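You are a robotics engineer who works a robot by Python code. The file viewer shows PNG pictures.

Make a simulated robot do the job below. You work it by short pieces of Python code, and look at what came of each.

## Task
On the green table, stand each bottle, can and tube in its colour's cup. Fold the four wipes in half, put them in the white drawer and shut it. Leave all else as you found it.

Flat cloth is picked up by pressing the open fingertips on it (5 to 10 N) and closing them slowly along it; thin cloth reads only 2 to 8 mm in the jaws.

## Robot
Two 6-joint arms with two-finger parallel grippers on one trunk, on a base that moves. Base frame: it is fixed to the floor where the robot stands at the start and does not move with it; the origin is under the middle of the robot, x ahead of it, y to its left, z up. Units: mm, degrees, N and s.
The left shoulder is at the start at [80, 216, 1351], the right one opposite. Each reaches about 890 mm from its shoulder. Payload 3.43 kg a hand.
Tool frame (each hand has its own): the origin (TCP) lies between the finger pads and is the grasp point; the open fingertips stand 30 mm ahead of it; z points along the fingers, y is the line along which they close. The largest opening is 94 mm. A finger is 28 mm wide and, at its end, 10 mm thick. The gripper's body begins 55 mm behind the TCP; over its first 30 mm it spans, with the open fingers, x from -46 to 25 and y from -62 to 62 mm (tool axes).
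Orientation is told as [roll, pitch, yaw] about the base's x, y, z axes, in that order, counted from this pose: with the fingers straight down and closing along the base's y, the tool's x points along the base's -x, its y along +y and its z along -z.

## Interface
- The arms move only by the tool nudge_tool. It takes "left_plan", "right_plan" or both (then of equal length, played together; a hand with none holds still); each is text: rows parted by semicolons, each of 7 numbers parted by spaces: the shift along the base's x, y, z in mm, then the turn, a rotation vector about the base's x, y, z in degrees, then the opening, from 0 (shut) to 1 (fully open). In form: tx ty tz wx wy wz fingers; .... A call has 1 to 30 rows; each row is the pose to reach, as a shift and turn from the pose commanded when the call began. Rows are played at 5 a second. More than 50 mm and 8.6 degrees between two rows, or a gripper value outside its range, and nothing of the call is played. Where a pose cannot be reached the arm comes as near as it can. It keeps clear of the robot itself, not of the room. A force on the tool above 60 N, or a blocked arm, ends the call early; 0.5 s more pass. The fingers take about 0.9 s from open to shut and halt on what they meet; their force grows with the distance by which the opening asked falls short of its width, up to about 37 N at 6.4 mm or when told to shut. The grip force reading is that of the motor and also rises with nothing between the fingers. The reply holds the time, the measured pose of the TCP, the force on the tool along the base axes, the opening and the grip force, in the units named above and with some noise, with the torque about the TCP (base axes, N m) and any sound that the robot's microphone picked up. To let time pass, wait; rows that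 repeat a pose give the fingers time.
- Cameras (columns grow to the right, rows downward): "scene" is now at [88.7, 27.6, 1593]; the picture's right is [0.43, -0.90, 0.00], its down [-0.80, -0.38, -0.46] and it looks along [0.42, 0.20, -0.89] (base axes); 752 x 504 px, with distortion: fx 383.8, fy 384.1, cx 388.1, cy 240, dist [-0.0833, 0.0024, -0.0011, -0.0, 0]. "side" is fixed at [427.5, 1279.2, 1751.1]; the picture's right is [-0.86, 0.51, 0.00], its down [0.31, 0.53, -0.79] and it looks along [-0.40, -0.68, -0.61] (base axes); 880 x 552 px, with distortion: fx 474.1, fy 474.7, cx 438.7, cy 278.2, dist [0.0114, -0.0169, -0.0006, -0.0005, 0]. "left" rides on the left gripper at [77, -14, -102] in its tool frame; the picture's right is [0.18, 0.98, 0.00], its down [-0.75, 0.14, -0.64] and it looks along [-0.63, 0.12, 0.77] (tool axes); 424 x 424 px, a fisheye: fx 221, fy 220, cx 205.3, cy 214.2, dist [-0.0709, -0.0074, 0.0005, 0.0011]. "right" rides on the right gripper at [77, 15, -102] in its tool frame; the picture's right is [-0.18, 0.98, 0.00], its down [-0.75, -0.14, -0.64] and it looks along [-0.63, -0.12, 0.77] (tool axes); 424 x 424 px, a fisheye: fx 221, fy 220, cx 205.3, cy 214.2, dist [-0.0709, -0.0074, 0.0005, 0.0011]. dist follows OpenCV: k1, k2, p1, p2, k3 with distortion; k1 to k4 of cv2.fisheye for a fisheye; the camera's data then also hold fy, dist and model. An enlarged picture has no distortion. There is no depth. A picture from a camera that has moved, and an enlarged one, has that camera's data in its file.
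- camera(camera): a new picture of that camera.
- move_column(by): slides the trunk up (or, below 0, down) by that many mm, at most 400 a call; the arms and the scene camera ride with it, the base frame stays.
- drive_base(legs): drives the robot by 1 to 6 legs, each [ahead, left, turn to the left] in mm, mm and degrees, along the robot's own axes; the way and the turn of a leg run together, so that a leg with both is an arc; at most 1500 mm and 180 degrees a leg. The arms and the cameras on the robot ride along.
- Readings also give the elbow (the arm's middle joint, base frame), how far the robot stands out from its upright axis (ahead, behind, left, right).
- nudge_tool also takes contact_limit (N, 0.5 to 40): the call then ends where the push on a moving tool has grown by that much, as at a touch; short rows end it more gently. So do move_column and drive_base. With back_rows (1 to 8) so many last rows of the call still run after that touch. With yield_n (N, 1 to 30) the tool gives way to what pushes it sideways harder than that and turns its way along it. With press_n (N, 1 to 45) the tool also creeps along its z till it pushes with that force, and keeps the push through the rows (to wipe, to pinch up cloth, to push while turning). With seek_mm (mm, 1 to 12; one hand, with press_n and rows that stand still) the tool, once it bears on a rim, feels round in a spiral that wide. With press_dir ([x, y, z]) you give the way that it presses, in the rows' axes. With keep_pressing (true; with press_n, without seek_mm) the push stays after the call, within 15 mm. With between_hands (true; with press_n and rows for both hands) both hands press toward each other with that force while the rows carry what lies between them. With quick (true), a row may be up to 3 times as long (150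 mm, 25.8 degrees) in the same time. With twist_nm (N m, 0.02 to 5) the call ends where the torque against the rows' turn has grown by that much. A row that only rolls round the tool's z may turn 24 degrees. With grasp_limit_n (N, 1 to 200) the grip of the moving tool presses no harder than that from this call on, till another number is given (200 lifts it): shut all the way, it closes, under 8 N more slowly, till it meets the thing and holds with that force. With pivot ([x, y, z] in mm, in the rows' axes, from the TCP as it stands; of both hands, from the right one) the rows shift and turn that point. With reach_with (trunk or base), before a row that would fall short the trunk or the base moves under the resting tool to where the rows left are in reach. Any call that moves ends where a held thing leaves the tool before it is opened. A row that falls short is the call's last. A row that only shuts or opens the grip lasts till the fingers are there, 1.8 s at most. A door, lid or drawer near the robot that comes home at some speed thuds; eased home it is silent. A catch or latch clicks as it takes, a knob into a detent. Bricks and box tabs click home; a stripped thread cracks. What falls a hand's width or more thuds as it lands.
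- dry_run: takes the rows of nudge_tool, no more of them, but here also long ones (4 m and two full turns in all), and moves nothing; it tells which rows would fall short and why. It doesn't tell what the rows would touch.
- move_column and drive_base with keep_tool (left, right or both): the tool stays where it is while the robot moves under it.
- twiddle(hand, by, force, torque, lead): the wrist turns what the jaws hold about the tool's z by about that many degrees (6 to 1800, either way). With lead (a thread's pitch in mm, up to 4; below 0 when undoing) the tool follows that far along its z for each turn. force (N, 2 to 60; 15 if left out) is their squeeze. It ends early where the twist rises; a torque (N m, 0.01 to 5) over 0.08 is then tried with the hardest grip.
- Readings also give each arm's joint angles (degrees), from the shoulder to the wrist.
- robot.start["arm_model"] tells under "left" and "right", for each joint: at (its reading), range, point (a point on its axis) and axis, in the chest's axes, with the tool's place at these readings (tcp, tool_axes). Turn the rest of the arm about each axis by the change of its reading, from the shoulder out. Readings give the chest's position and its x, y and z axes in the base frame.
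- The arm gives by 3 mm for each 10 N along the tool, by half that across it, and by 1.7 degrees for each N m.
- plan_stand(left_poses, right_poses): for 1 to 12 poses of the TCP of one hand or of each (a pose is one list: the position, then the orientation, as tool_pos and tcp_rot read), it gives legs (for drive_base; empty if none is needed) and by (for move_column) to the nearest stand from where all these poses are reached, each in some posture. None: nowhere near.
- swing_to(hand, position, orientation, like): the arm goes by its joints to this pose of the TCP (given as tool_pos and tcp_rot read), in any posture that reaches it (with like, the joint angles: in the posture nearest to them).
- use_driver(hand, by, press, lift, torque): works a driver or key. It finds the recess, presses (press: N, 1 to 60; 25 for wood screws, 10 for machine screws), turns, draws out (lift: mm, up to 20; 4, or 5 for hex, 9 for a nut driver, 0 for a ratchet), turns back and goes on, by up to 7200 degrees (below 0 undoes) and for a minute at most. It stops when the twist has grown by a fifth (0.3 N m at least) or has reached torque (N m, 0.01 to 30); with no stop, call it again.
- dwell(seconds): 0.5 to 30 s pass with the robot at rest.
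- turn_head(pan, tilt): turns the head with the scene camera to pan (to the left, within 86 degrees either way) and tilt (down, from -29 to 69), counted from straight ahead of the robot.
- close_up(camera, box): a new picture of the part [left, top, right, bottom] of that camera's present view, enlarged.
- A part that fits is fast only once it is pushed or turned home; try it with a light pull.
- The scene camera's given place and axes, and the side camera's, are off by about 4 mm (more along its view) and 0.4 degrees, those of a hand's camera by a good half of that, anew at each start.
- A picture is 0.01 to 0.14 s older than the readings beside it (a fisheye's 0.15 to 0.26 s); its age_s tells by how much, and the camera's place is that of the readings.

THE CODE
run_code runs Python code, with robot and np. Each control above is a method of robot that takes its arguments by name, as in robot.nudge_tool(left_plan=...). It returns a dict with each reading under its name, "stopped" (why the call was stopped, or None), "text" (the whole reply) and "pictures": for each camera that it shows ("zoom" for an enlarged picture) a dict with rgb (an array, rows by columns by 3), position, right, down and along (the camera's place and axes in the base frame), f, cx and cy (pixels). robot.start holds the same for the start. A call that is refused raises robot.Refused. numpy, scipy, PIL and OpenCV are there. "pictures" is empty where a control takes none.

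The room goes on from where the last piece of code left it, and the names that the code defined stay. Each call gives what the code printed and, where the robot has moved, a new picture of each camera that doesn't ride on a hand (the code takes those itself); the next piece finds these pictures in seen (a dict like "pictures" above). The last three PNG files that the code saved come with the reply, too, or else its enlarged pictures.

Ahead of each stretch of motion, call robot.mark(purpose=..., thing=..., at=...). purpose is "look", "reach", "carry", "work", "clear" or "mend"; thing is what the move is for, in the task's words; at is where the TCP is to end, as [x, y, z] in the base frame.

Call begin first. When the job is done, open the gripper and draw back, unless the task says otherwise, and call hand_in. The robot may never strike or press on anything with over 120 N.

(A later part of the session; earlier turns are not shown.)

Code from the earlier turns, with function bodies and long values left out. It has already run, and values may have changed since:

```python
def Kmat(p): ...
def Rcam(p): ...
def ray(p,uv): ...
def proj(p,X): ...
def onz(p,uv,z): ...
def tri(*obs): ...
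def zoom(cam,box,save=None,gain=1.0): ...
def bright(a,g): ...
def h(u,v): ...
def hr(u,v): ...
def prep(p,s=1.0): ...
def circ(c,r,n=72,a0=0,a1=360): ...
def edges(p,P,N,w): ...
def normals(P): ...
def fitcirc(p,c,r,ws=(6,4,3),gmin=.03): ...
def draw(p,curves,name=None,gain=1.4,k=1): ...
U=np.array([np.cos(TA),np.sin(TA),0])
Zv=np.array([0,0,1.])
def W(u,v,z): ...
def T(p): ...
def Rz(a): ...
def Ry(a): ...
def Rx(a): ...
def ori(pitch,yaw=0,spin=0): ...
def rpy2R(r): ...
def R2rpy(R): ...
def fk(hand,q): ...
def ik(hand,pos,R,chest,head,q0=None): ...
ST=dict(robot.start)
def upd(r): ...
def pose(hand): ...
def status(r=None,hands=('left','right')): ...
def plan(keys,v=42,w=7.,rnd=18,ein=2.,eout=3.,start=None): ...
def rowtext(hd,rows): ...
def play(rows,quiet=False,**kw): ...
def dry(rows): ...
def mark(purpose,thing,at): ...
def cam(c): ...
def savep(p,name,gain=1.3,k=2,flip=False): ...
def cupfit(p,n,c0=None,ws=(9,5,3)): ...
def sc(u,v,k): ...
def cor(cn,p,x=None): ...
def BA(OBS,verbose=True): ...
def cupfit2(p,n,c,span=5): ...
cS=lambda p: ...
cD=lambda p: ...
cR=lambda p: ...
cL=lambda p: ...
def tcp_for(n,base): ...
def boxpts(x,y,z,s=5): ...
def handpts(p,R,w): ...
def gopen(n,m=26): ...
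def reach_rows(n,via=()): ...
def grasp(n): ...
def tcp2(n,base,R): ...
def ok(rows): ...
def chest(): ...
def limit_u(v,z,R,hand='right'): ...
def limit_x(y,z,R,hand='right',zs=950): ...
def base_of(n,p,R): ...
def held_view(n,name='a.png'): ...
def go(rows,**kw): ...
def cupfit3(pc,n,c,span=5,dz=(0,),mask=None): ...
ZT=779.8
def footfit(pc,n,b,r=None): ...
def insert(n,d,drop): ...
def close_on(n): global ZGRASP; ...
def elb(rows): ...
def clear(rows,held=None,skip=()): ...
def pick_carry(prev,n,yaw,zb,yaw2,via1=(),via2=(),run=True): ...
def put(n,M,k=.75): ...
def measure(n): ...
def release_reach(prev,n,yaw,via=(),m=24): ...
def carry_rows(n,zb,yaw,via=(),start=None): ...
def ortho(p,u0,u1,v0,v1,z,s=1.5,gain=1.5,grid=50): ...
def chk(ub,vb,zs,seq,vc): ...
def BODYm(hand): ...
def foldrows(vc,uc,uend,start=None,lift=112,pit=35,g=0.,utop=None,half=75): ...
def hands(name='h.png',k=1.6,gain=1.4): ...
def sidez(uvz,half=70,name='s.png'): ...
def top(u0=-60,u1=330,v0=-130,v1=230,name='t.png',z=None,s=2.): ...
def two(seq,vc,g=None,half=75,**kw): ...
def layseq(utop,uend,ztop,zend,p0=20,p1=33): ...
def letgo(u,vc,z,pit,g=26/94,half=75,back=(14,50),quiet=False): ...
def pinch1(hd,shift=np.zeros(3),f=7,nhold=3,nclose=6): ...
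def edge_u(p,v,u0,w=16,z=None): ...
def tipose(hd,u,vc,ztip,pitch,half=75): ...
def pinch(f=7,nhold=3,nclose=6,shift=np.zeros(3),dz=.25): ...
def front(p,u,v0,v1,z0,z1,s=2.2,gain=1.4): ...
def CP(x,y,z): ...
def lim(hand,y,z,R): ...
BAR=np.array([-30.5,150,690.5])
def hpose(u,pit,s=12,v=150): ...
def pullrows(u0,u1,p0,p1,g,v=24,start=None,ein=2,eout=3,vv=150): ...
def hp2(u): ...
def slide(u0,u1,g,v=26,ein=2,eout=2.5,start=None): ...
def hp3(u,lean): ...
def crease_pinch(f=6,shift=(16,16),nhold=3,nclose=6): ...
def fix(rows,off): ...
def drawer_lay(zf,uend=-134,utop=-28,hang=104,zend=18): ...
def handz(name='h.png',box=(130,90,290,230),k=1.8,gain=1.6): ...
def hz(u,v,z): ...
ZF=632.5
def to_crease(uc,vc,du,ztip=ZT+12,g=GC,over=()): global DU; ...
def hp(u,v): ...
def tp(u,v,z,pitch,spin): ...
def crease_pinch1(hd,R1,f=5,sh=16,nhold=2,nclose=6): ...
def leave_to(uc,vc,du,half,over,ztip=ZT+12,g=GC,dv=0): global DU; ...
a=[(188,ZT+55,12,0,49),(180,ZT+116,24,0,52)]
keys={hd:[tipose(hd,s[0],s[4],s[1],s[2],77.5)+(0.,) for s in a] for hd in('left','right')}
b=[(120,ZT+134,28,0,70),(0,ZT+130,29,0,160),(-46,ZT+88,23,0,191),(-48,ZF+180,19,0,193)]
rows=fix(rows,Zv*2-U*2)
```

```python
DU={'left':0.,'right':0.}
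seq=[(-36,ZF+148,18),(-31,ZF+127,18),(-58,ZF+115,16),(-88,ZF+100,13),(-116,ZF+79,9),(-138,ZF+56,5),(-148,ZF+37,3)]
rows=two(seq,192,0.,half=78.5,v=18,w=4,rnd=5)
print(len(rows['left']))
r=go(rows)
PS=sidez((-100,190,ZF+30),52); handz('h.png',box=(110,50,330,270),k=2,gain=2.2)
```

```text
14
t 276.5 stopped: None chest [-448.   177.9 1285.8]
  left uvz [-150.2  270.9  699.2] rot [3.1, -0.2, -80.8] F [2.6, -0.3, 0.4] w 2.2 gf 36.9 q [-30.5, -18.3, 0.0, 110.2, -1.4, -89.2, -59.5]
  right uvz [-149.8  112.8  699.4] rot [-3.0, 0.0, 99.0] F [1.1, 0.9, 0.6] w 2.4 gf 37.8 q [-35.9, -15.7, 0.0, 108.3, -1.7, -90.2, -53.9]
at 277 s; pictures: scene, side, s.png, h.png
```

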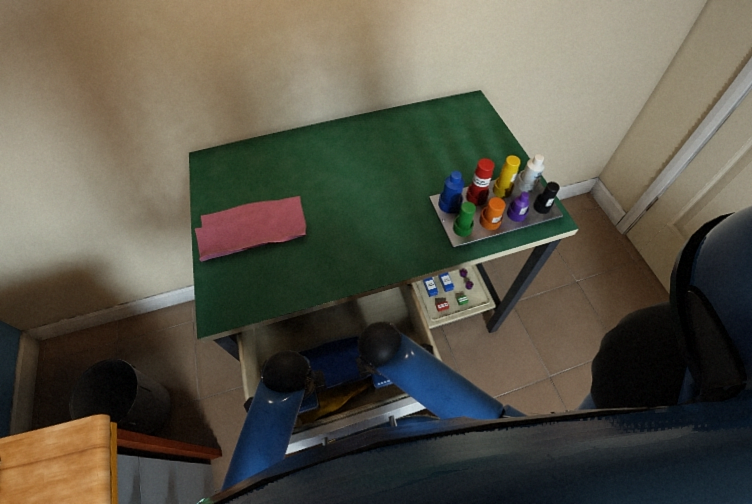

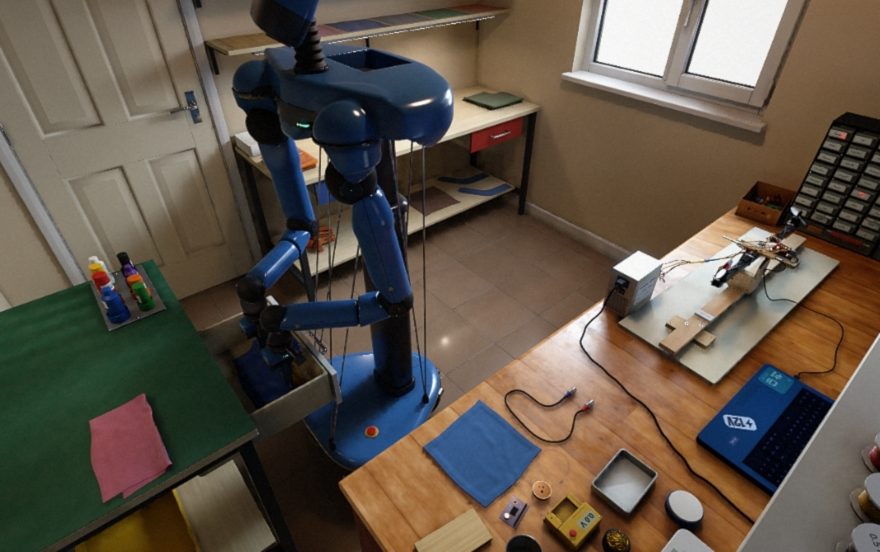

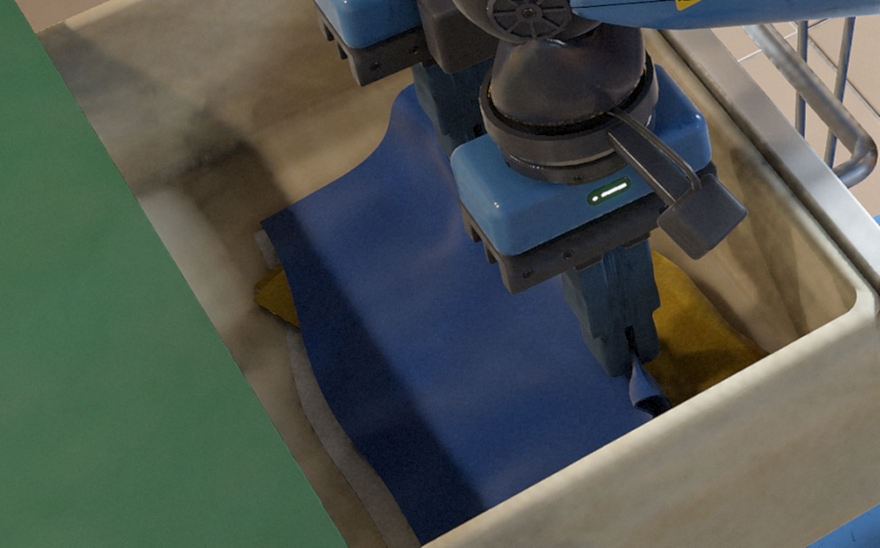

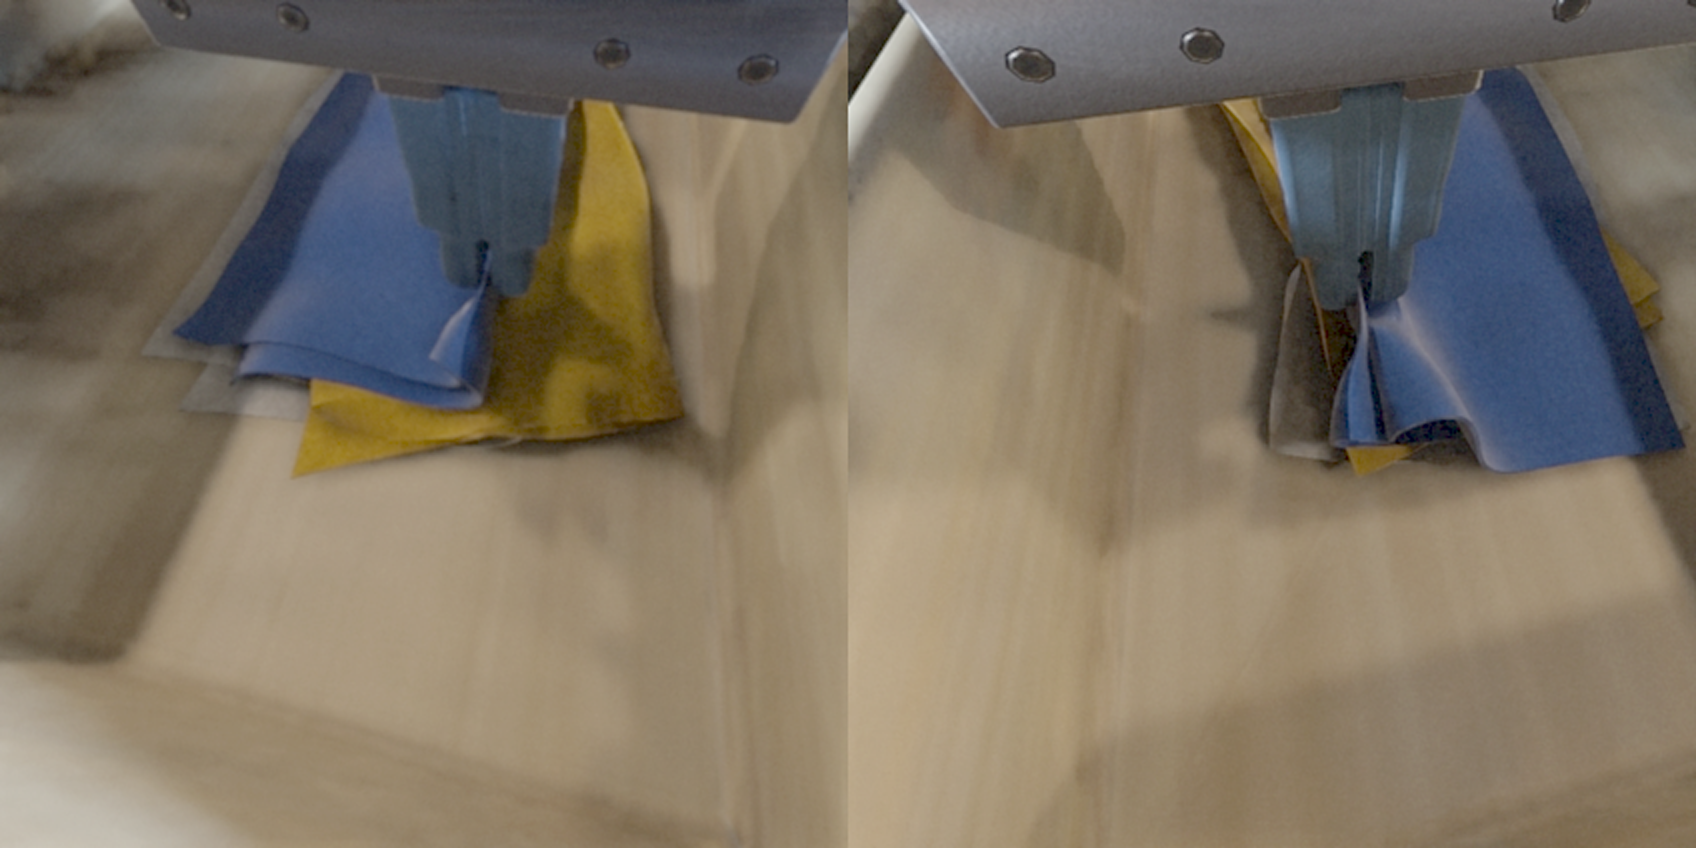

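```python
print(hz(172,332,ZF+8),hz(232,382,ZF+8),hz(1686,447,ZF+6))
rows=leave_to(187,314,4,80,[(90,300,ZT+42,10)],g=48/94,ztip=ZT+10)
mark('reach','pink wipe',W(187,314,ZT+40))
r=go(rows)
p_=top(-230,0,20,370,z=ZF+14,s=2.4); handz('h.png',box=(110,50,330,270),k=2,gain=1.5); PS=sidez((-100,190,ZF+30),52)
```

```text
[-40.3 300.3 640.5] [-69.1 311.8 640.5] [-60.   53.1 638.5]
18 [(-148, 112, 669), (-148, 112, 670), (-148, 112, 673), (-147, 112, 686), (-137, 114, 717), (-113, 120, 745), (-87, 128, 770), (-63, 144, 790), (-39, 162, 808), (-13, 178, 822), (18, 192, 823), (51, 206, 822), (85, 218, 821), (120, 225, 818), (154, 230, 815), (175, 233, 807), (181, 233, 794), (183, 234, 789)] (240.7, 'green', 20)
t 281.0 stopped: None chest [-447.7  178.  1285.8]
  left uvz [189.8 394.2 820.1] rot [2.9, 0.0, -80.9] F [0.1, -0.6, 0.5] w 47.8 gf 0.0 q [0.1, 33.0, 0.0, 67.8, 0.0, -97.9, -90.2]
  right uvz [182.1 234.7 819.8] rot [-2.5, 0.2, 99.4] F [0.1, 1.5, -0.2] w 48.0 gf 0.1 q [-26.8, 46.5, 0.0, 43.2, -1.3, -87.5, -63.4]
at 281 s; pictures: scene, side, t.png, h.png, s.png
```

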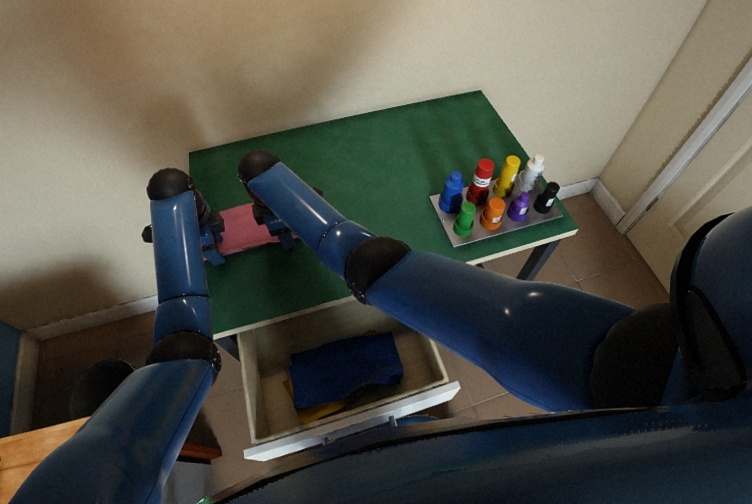

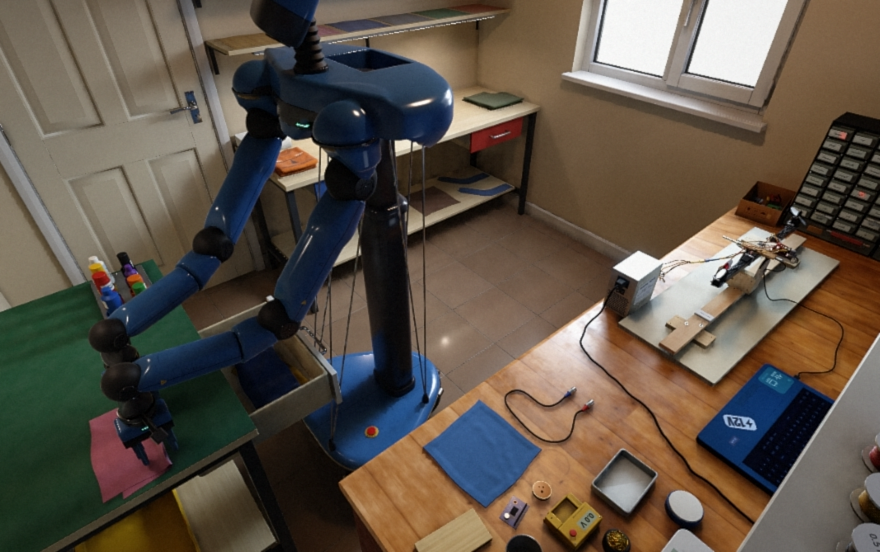

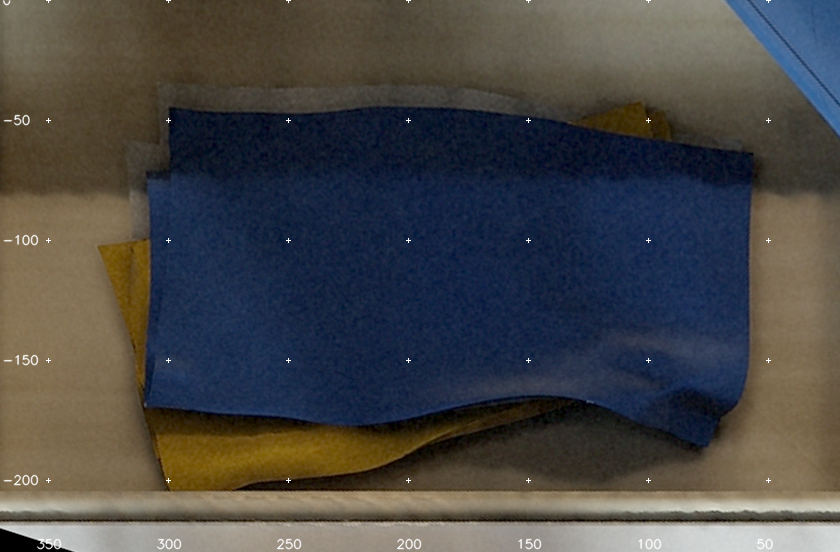

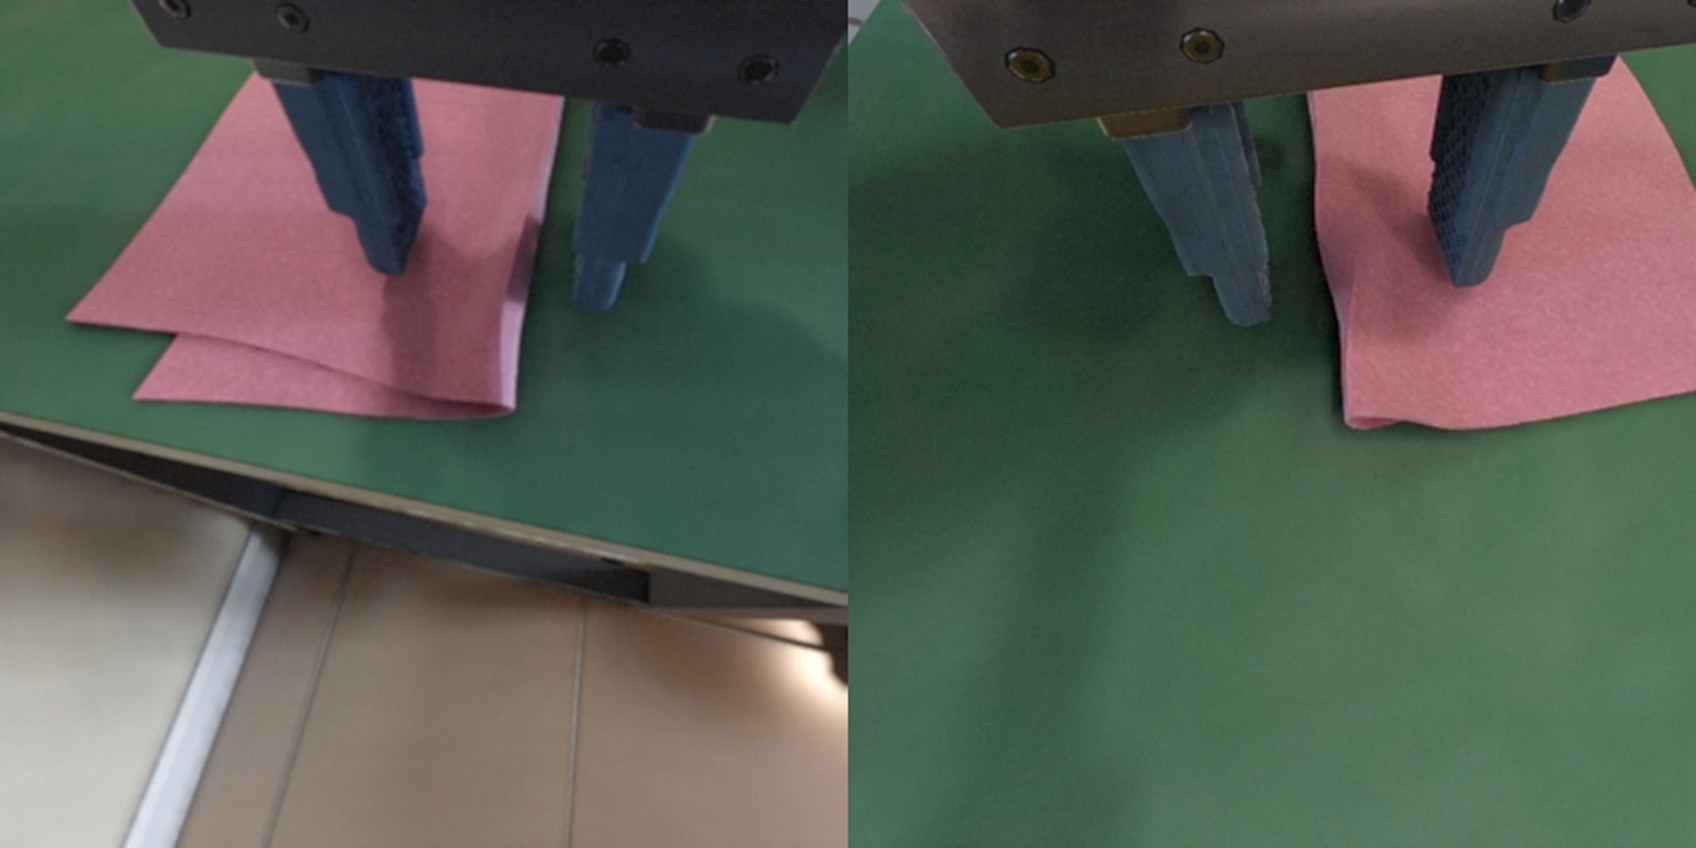

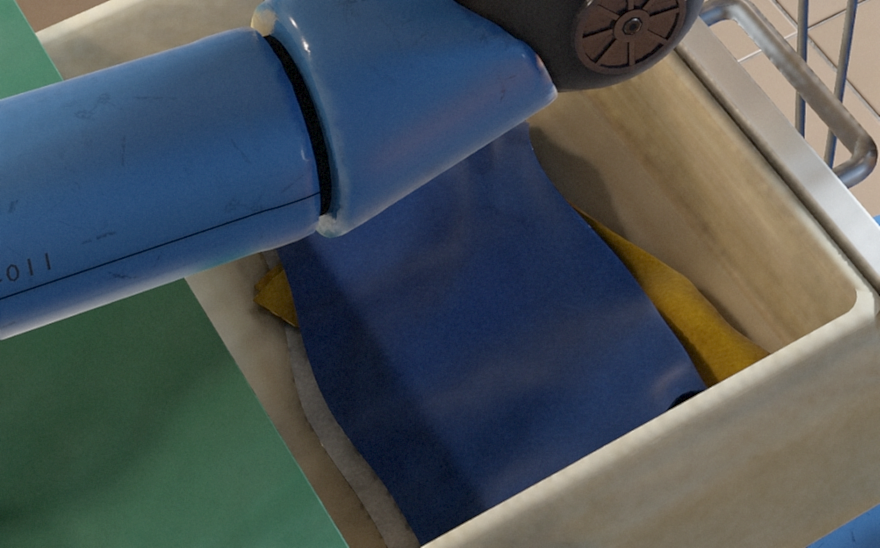

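```python
print(hz(528,300,ZT+5),hz(1335,300,ZT+5),hz(66,321,ZT+2),hz(133,399,ZT+1))
r=crease_pinch(f=6,shift=(-10,0),nhold=3,nclose=7)
handz('h.png',box=(90,50,330,290),k=2,gain=1.5); PS=sidez((230,340,ZT+10),52)
```

```text
[182.9 405.4 784.8] [177.6 223.8 784.8] [317.6 432.  781.8] [283.6 448.3 780.8]
t 284.3 stopped: None chest [-449.4  177.3 1285.8]
  left uvz [183.  392.5 815. ] rot [4.1, -0.2, -81.2] F [8.3, -1.0, 10.5] w 3.1 gf 36.3 q [0.0, 31.0, 0.0, 70.0, 0.3, -97.0, -90.4]
  right uvz [181.  235.  813.1] rot [-2.7, 0.0, 99.7] F [-3.6, 1.7, 7.5] w 6.0 gf 17.0 q [-26.8, 46.7, 0.0, 41.5, -1.2, -85.8, -63.6]
at 284 s; pictures: scene, side, h.png, s.png
```

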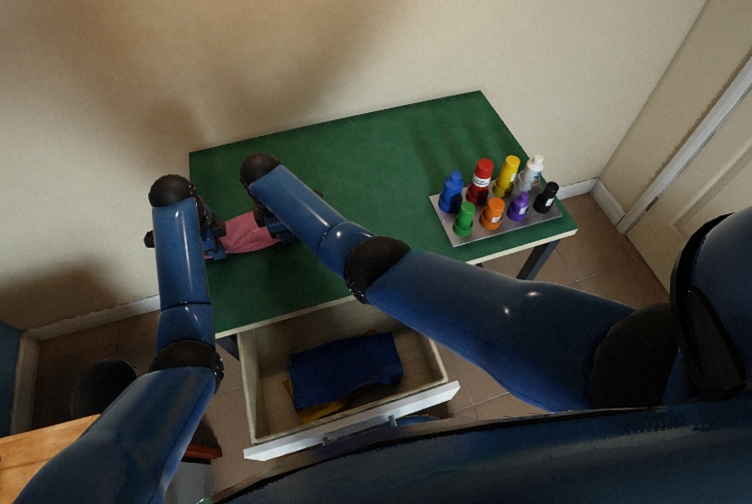

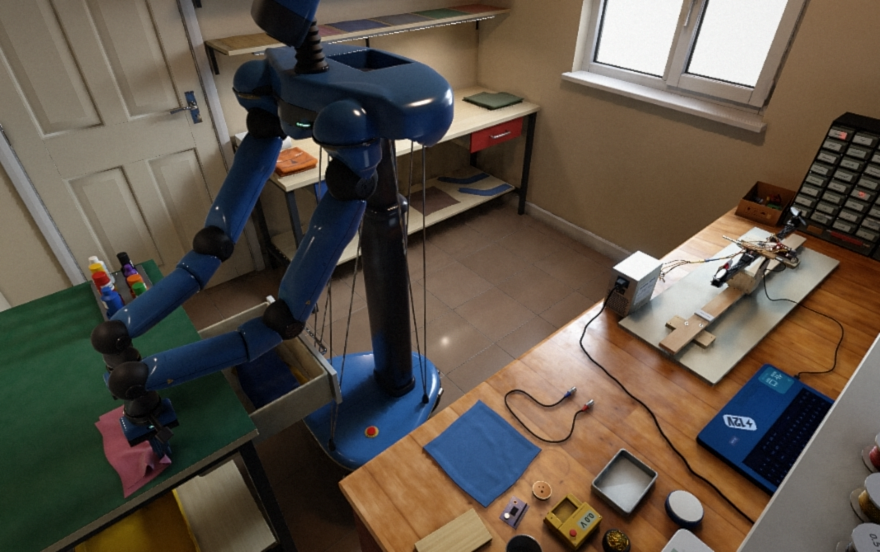

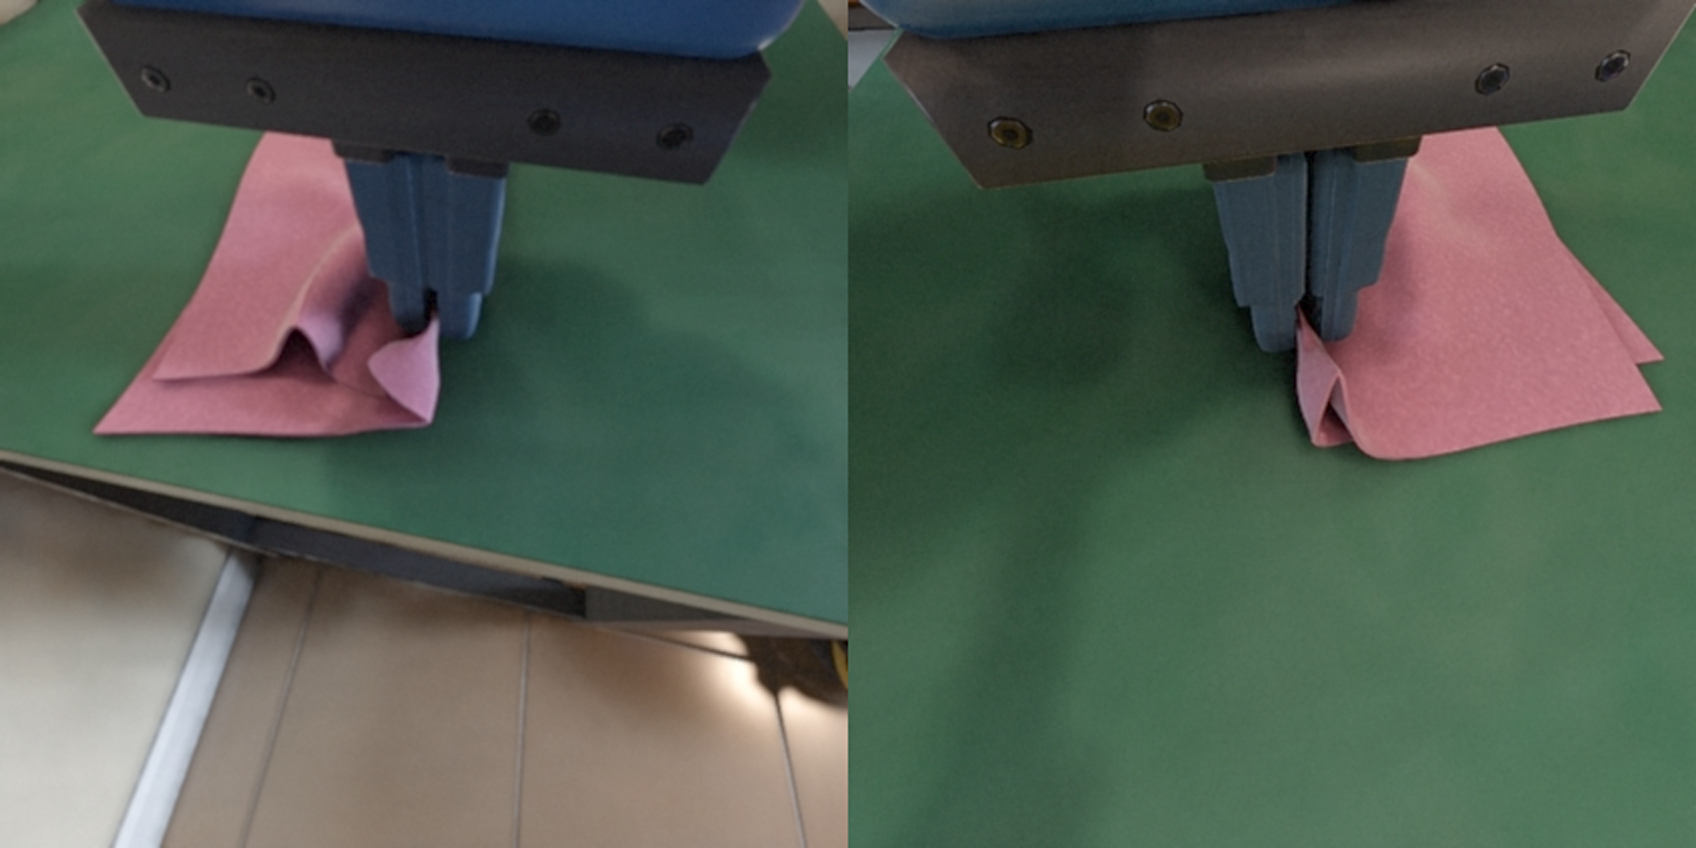

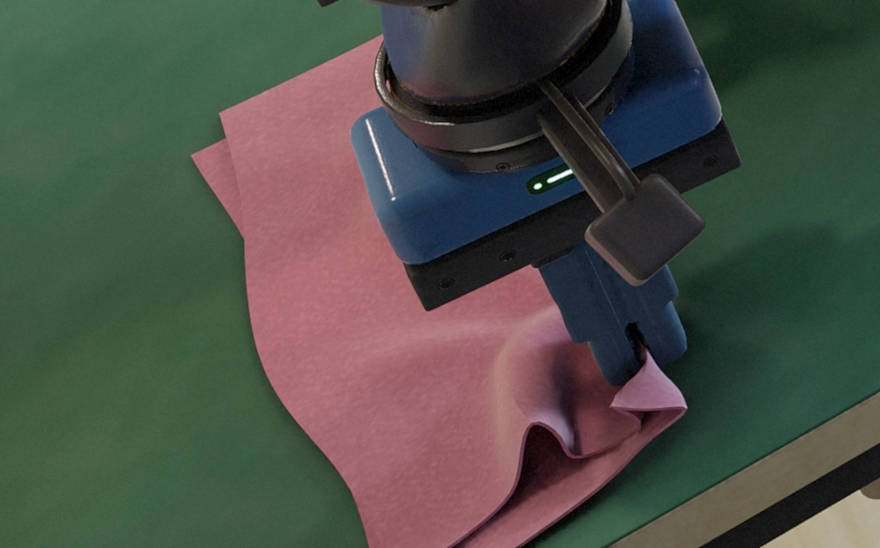

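```python
for nm,a in[('topL',(153,379)),('botL',(95,433)),('topR',(1662,409)),('botR',(1663,358)),('ridge base1',(270,370)),('ridge base2',(332,378)),('crL',(430,425))]: print(nm,hz(*a,ZT+2))
p_=top(130,350,160,480,name='t.png',s=2.8)
```

```text
topL [272.7 431.1 781.8]
botL [280.5 448.5 781.8]
topR [280.8 185.  781.8]
botR [291.9 198.8 781.8]
ridge base1 [236.6 422.8 781.8]
ridge base2 [216.3 422.3 781.8]
crL [183.9 431.2 781.8]
at 284 s; pictures: t.png
```

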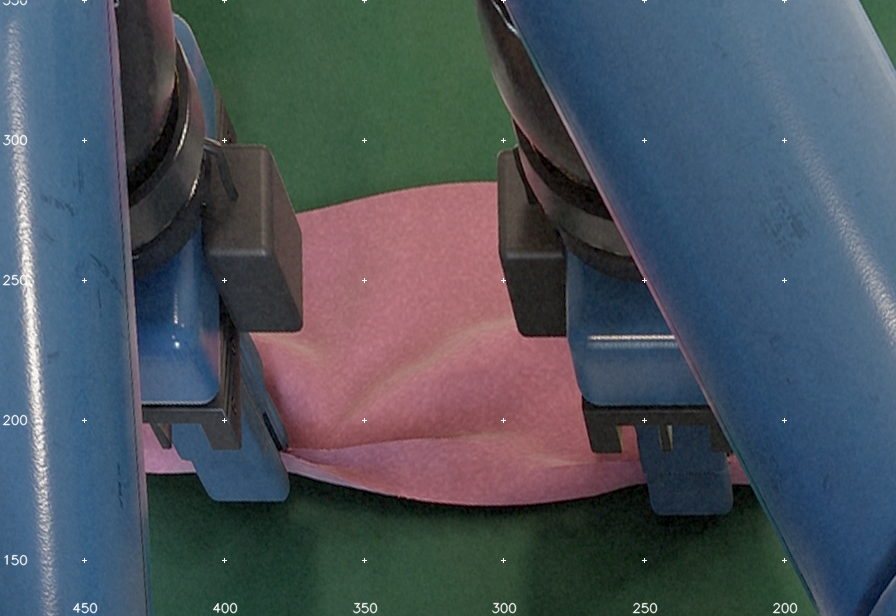

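```python
mark('carry','pink wipe',W(-150,188,ZF+74))
DU={'left':0.,'right':0.}
b=[(186,ZT+55,12,0,314),(178,ZT+114,24,0,312),(120,ZT+132,28,0,296),(0,ZT+128,29,0,218),(-46,ZT+88,23,0,192),(-48,ZF+184,19,0,188)]
rows=two(b,188,0.,half=79.5,v=32,w=5,rnd=13,ein=2.5,eout=3.5)
for hd,off in(('left',Zv*3.5+U*2),('right',Zv*2-U*2)): rows[hd]=[(p+off*min(1,(i+1)/3),R,g) for i,(p,R,g) in enumerate(rows[hd])]
print(len(rows['left']))
r=go(rows)
PS=sidez((-46,215,ZF+130),52); hands('h.png',k=2,gain=1.7)
```

```text
18
t 288.4 stopped: None chest [-447.9  178.  1285.8]
  left uvz [-58.6 268.1 843. ] rot [18.1, -0.3, -80.5] F [0.3, -4.9, 0.8] w 2.4 gf 37.0 q [-26.9, -9.4, 0.0, 127.3, -8.0, -101.4, -65.5]
  right uvz [-59.2 108.5 844.2] rot [-18.9, -0.2, 98.9] F [-0.2, 4.4, 0.1] w 2.2 gf 36.6 q [-31.1, -8.1, 0.0, 126.2, -9.8, -101.5, -61.9]
at 289 s; pictures: scene, side, s.png, h.png
```

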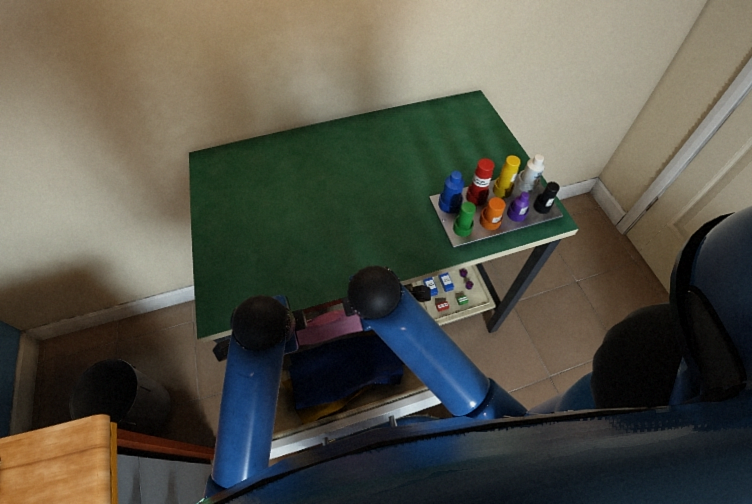

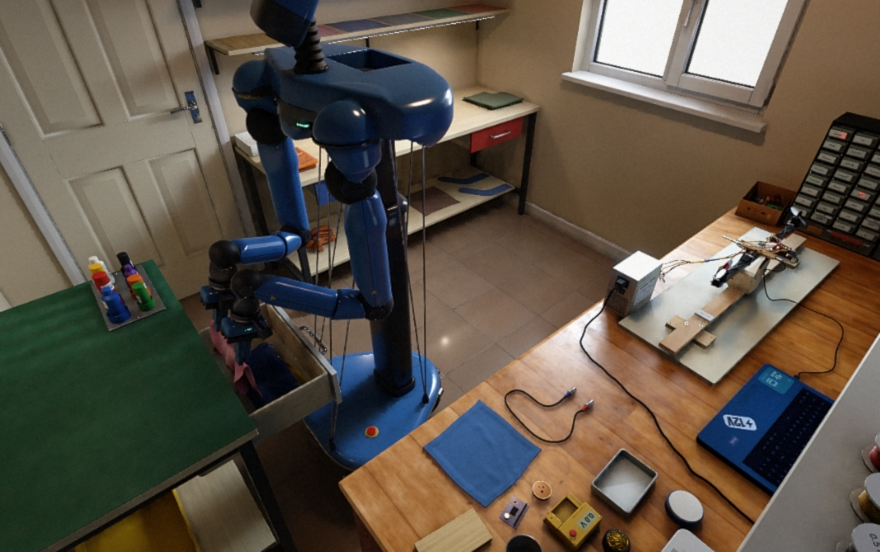

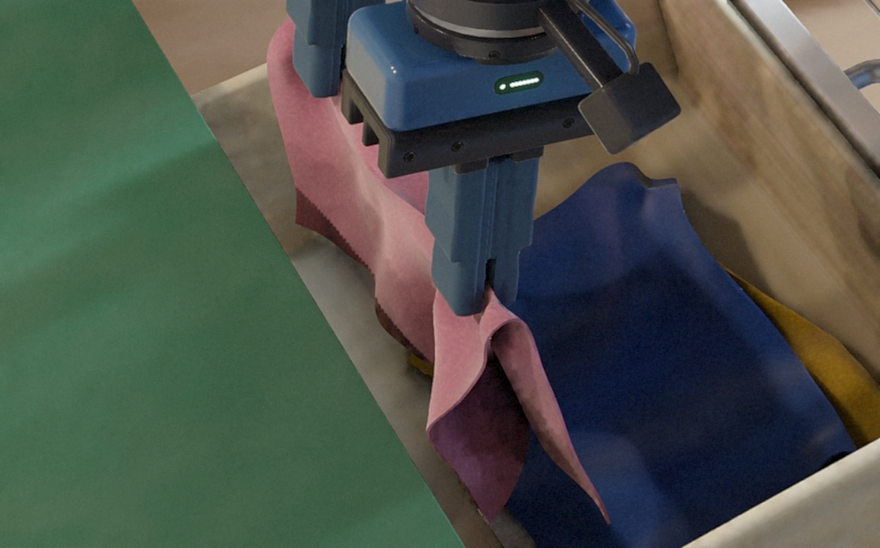

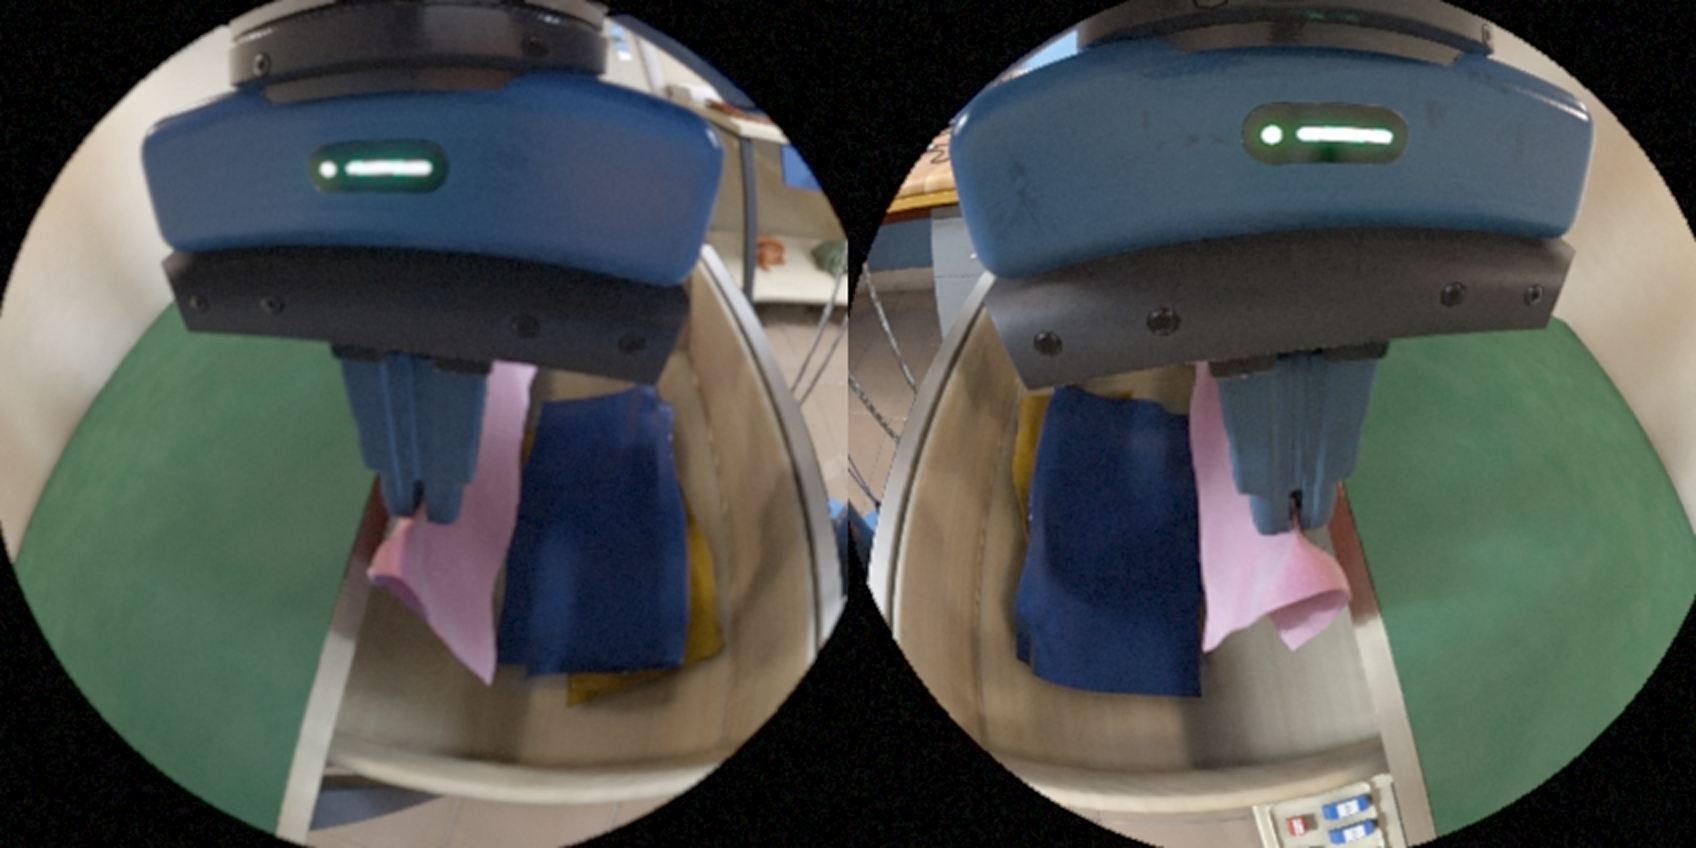

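```python
DU={'left':0.,'right':0.}
seq=[(-40,ZF+150,18),(-38,ZF+129,17),(-68,ZF+119,15),(-100,ZF+104,11),(-129,ZF+83,6),(-151,ZF+61,2),(-162,ZF+43,0)]
rows=two(seq,187,0.,half=78.7,v=18,w=4,rnd=5)
print(len(rows['left']))
r=go(rows)
PS=sidez((-100,190,ZF+30),52); handz('h.png',box=(100,50,330,280),k=2,gain=2.0)
```

```text
14
t 292.3 stopped: None chest [-448.1  177.8 1285.8]
  left uvz [-162.5  266.5  705. ] rot [0.0, 0.2, -80.8] F [0.2, -1.6, -0.1] w 2.4 gf 37.7 q [-31.8, -18.1, 0.0, 111.2, -0.2, -93.2, -58.2]
  right uvz [-161.7  108.2  705. ] rot [-0.3, 0.2, 99.5] F [-0.1, 2.6, 1.5] w 2.2 gf 36.8 q [-35.6, -16.4, 0.0, 109.9, -0.4, -93.3, -54.7]
at 292 s; pictures: scene, side, s.png, h.png
```

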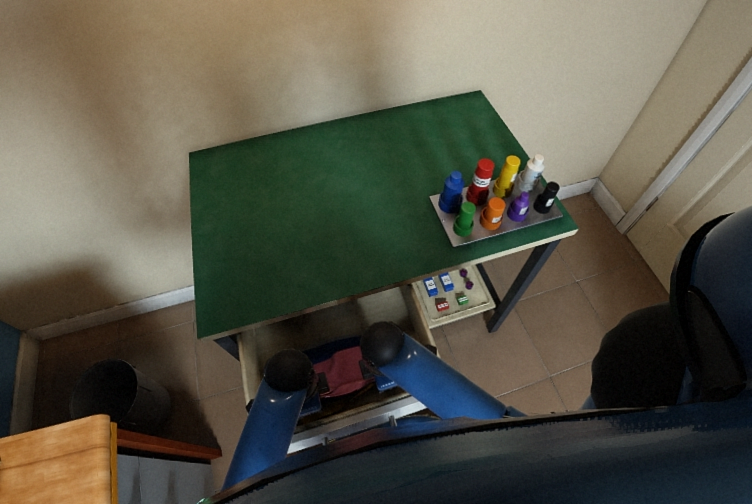

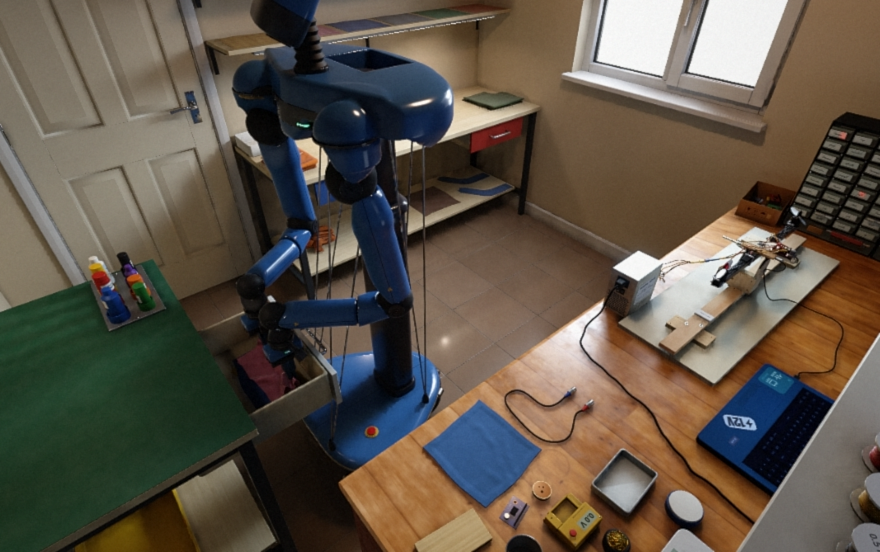

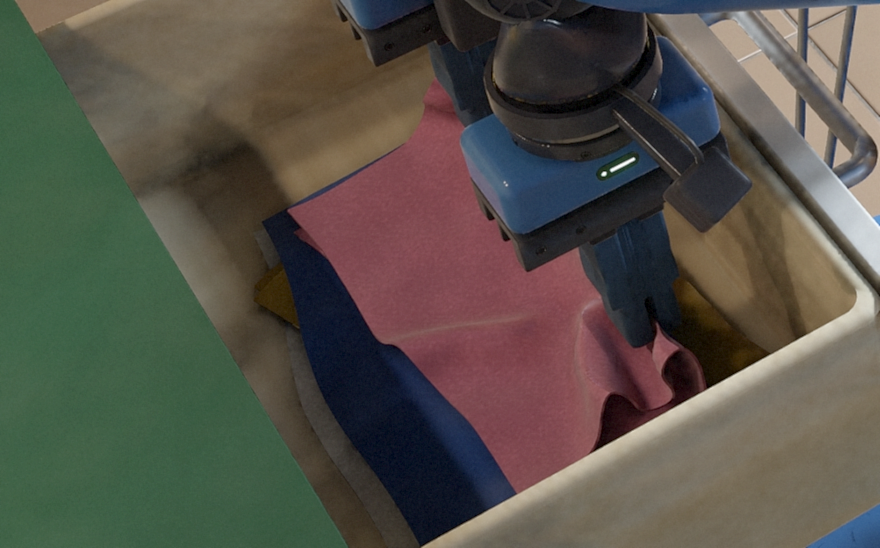

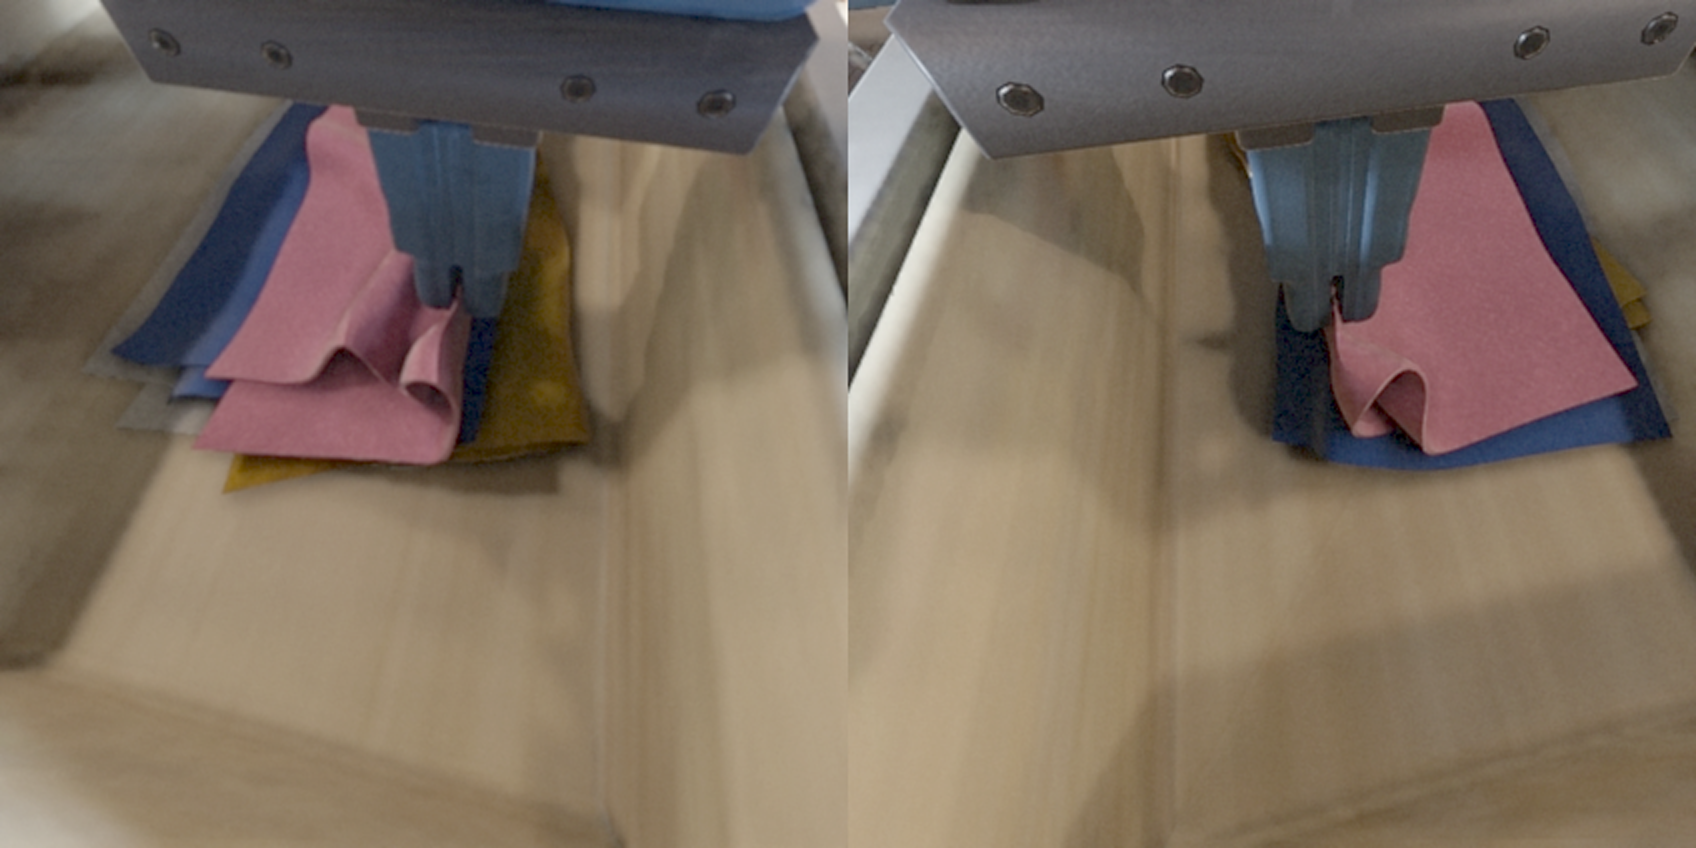

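```python
print(BAR, T(BAR) if np.ndim(BAR) else '')
for nm,a in[('topL',(205,377)),('botL',(194,446)),('topR',(1637,385))]: print(nm,hz(*a,ZF+14))
r=robot.dry_run(right_plan='0 0 1 0 0 0 0'); print(r['text'])
print({k:v for k,v in ST.items() if k not in('pictures','text')})
```

```text
[-30.5 150.  690.5] [-536.4  212.   690.5]
topL [-78.8 303.2 646.5]
botL [-86.5 322.7 646.5]
topR [-66.2  68.2 646.5]
every row is in reach
{'stopped': None, 'time_s': 292.3, 'left_tool_pos': [329.8, 263.9, 705.0], 'left_tcp_rot': [0.0, 0.2, -80.8], 'left_ft_force': [0.2, -1.6, -0.1], 'left_moment': [-0.1, -0.04, 0.0], 'left_grip_width': 2.4, 'left_grasp_force': 37.7, 'left_joint angles': [-31.8, -18.1, 0.0, 111.2, -0.2, -93.2, -58.2], 'left_elbow': [35.0, 386.0, 930.0], 'right_tool_pos': [356.0, 107.8, 705.0], 'right_tcp_rot': [-0.3, 0.2, 99.5], 'right_ft_force': [-0.1, 2.6, 1.5], 'right_moment': [0.02, -0.16, 0.15], 'right_grip_width': 2.2, 'right_grasp_force': 36.8, 'right_joint angles': [-35.6, -16.4, 0.0, 109.9, -0.4, -93.3, -54.7], 'right_elbow': [128.0, -117.0, 928.0], 'trunk travel left (down, up)': [-617.0, 223.0], 'robot x, y, heading': [65.0, 127.8, 9.5], 'stands out': [340.0, 340.0, 340.0, 320.0], 'chest position': [62.1, 130.5, 1285.8], 'chest axes': [[0.987, 0.1608, 0.0001], [-0.1608, 0.987, 0.0], [-0.0001, 0.0, 1.0]], 'head pan, tilt': [-17.9, 58.0], 'arm_model': {'left': {'at': [19.61, -0.72, 0.0, 114.82, 0.02, -114.06, -19.66], 'range': [[-107.0, 107.0], [-66.0, 124.0], [0.0, 0.0], [2.0, 147.0], [-164.0, 164.0], [-115.0, 115.0], [-172.0, 172.0]], 'point': [[79.8, 215.6, 102.1], [79.8, 215.6, 0.2], [78.5, 215.1, -108.5], [110.4, 226.5, -362.6], [212.1, 262.7, -354.9], [397.7, 328.9, -266.7], [397.8, 328.9, -336.7]], 'axis': [[-0.0002, 0.0, 1.0], [0.3357, -0.942, 0.0], [0.0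, 0.0, 0.0], [0.3357, -0.942, 0.0], [-0.8598, -0.3064, -0.4085], [0.3356, -0.942, 0.0003], [-0.0009, 0.0, 1.0]], 'slides': [False, False, False, False, False, False, False], 'tcp': [397.9, 328.9, -471.7], 'tool_axes': [[-1.0, 0.0009, -0.0009], [0.0009, 1.0, 0.0], [0.0009, 0.0, -1.0]]}, 'right': {'at': [-28.18, -0.37, 0.0, 109.1, 0.0, -108.8, 28.12], 'range': [[-107.0, 107.0], [-66.0, 124.0], [0.0, 0.0], [2.0, 147.0], [-164.0, 164.0], [-115.0, 115.0], [-172.0, 172.0]], 'point': [[79.8, -215.7, 102.1], [79.8, -215.7, 0.2], [79.2, -216.0, -108.5], [110.4, -199.3, -362.5], [205.7, -148.2, -364.9], [386.0, -51.7, -295.5], [385.9, -51.7, -365.5]], 'axis': [[0.0002, 0.0, -1.0], [0.4723, -0.8815, 0.0], [0.0, 0.0, 0.0], [0.4723, -0.8815, 0.0], [0.8347, 0.4472, 0.3213], [0.4723, -0.8815, 0.0001], [-0.0009, -0.0006, -1.0]], 'slides': [False, False, False, False, False, False, False], 'tcp': [385.8, -51.8, -500.5], 'tool_axes': [[-1.0, -0.0011, 0.0009], [-0.0011, 1.0, -0.0006], [-0.0009, -0.0006, -1.0]]}}, "right joints allow a turn about the tool's z of": [220.0, -110.0], 'left_mean force': [-0.53, 1.33, 4.42], 'right_mean force': [0.89, 1.66, 0.76], 'right hand out of reach, approached as far as the arm can': "row 8 (row 8: the arm would meet the robot's body; short by 34.0 mm and 0.0 degrees)", 'stopped in row 5 (right hand)': "the force on the tool changed by as much as was asked; the commanded pose now lies on the row's line, as far along as the tool got", "left joints allow a turn about the tool's z of": [110.0, -230.0], 'stopped in row 9 (left hand)': 'the held thing left the tool; the commanded pose is now the measured one', 'stopped in row 8 (left hand)': 'the held thing left the tool; the commanded pose is now the measured one'}
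at 292 s; pictures: scene, side
```

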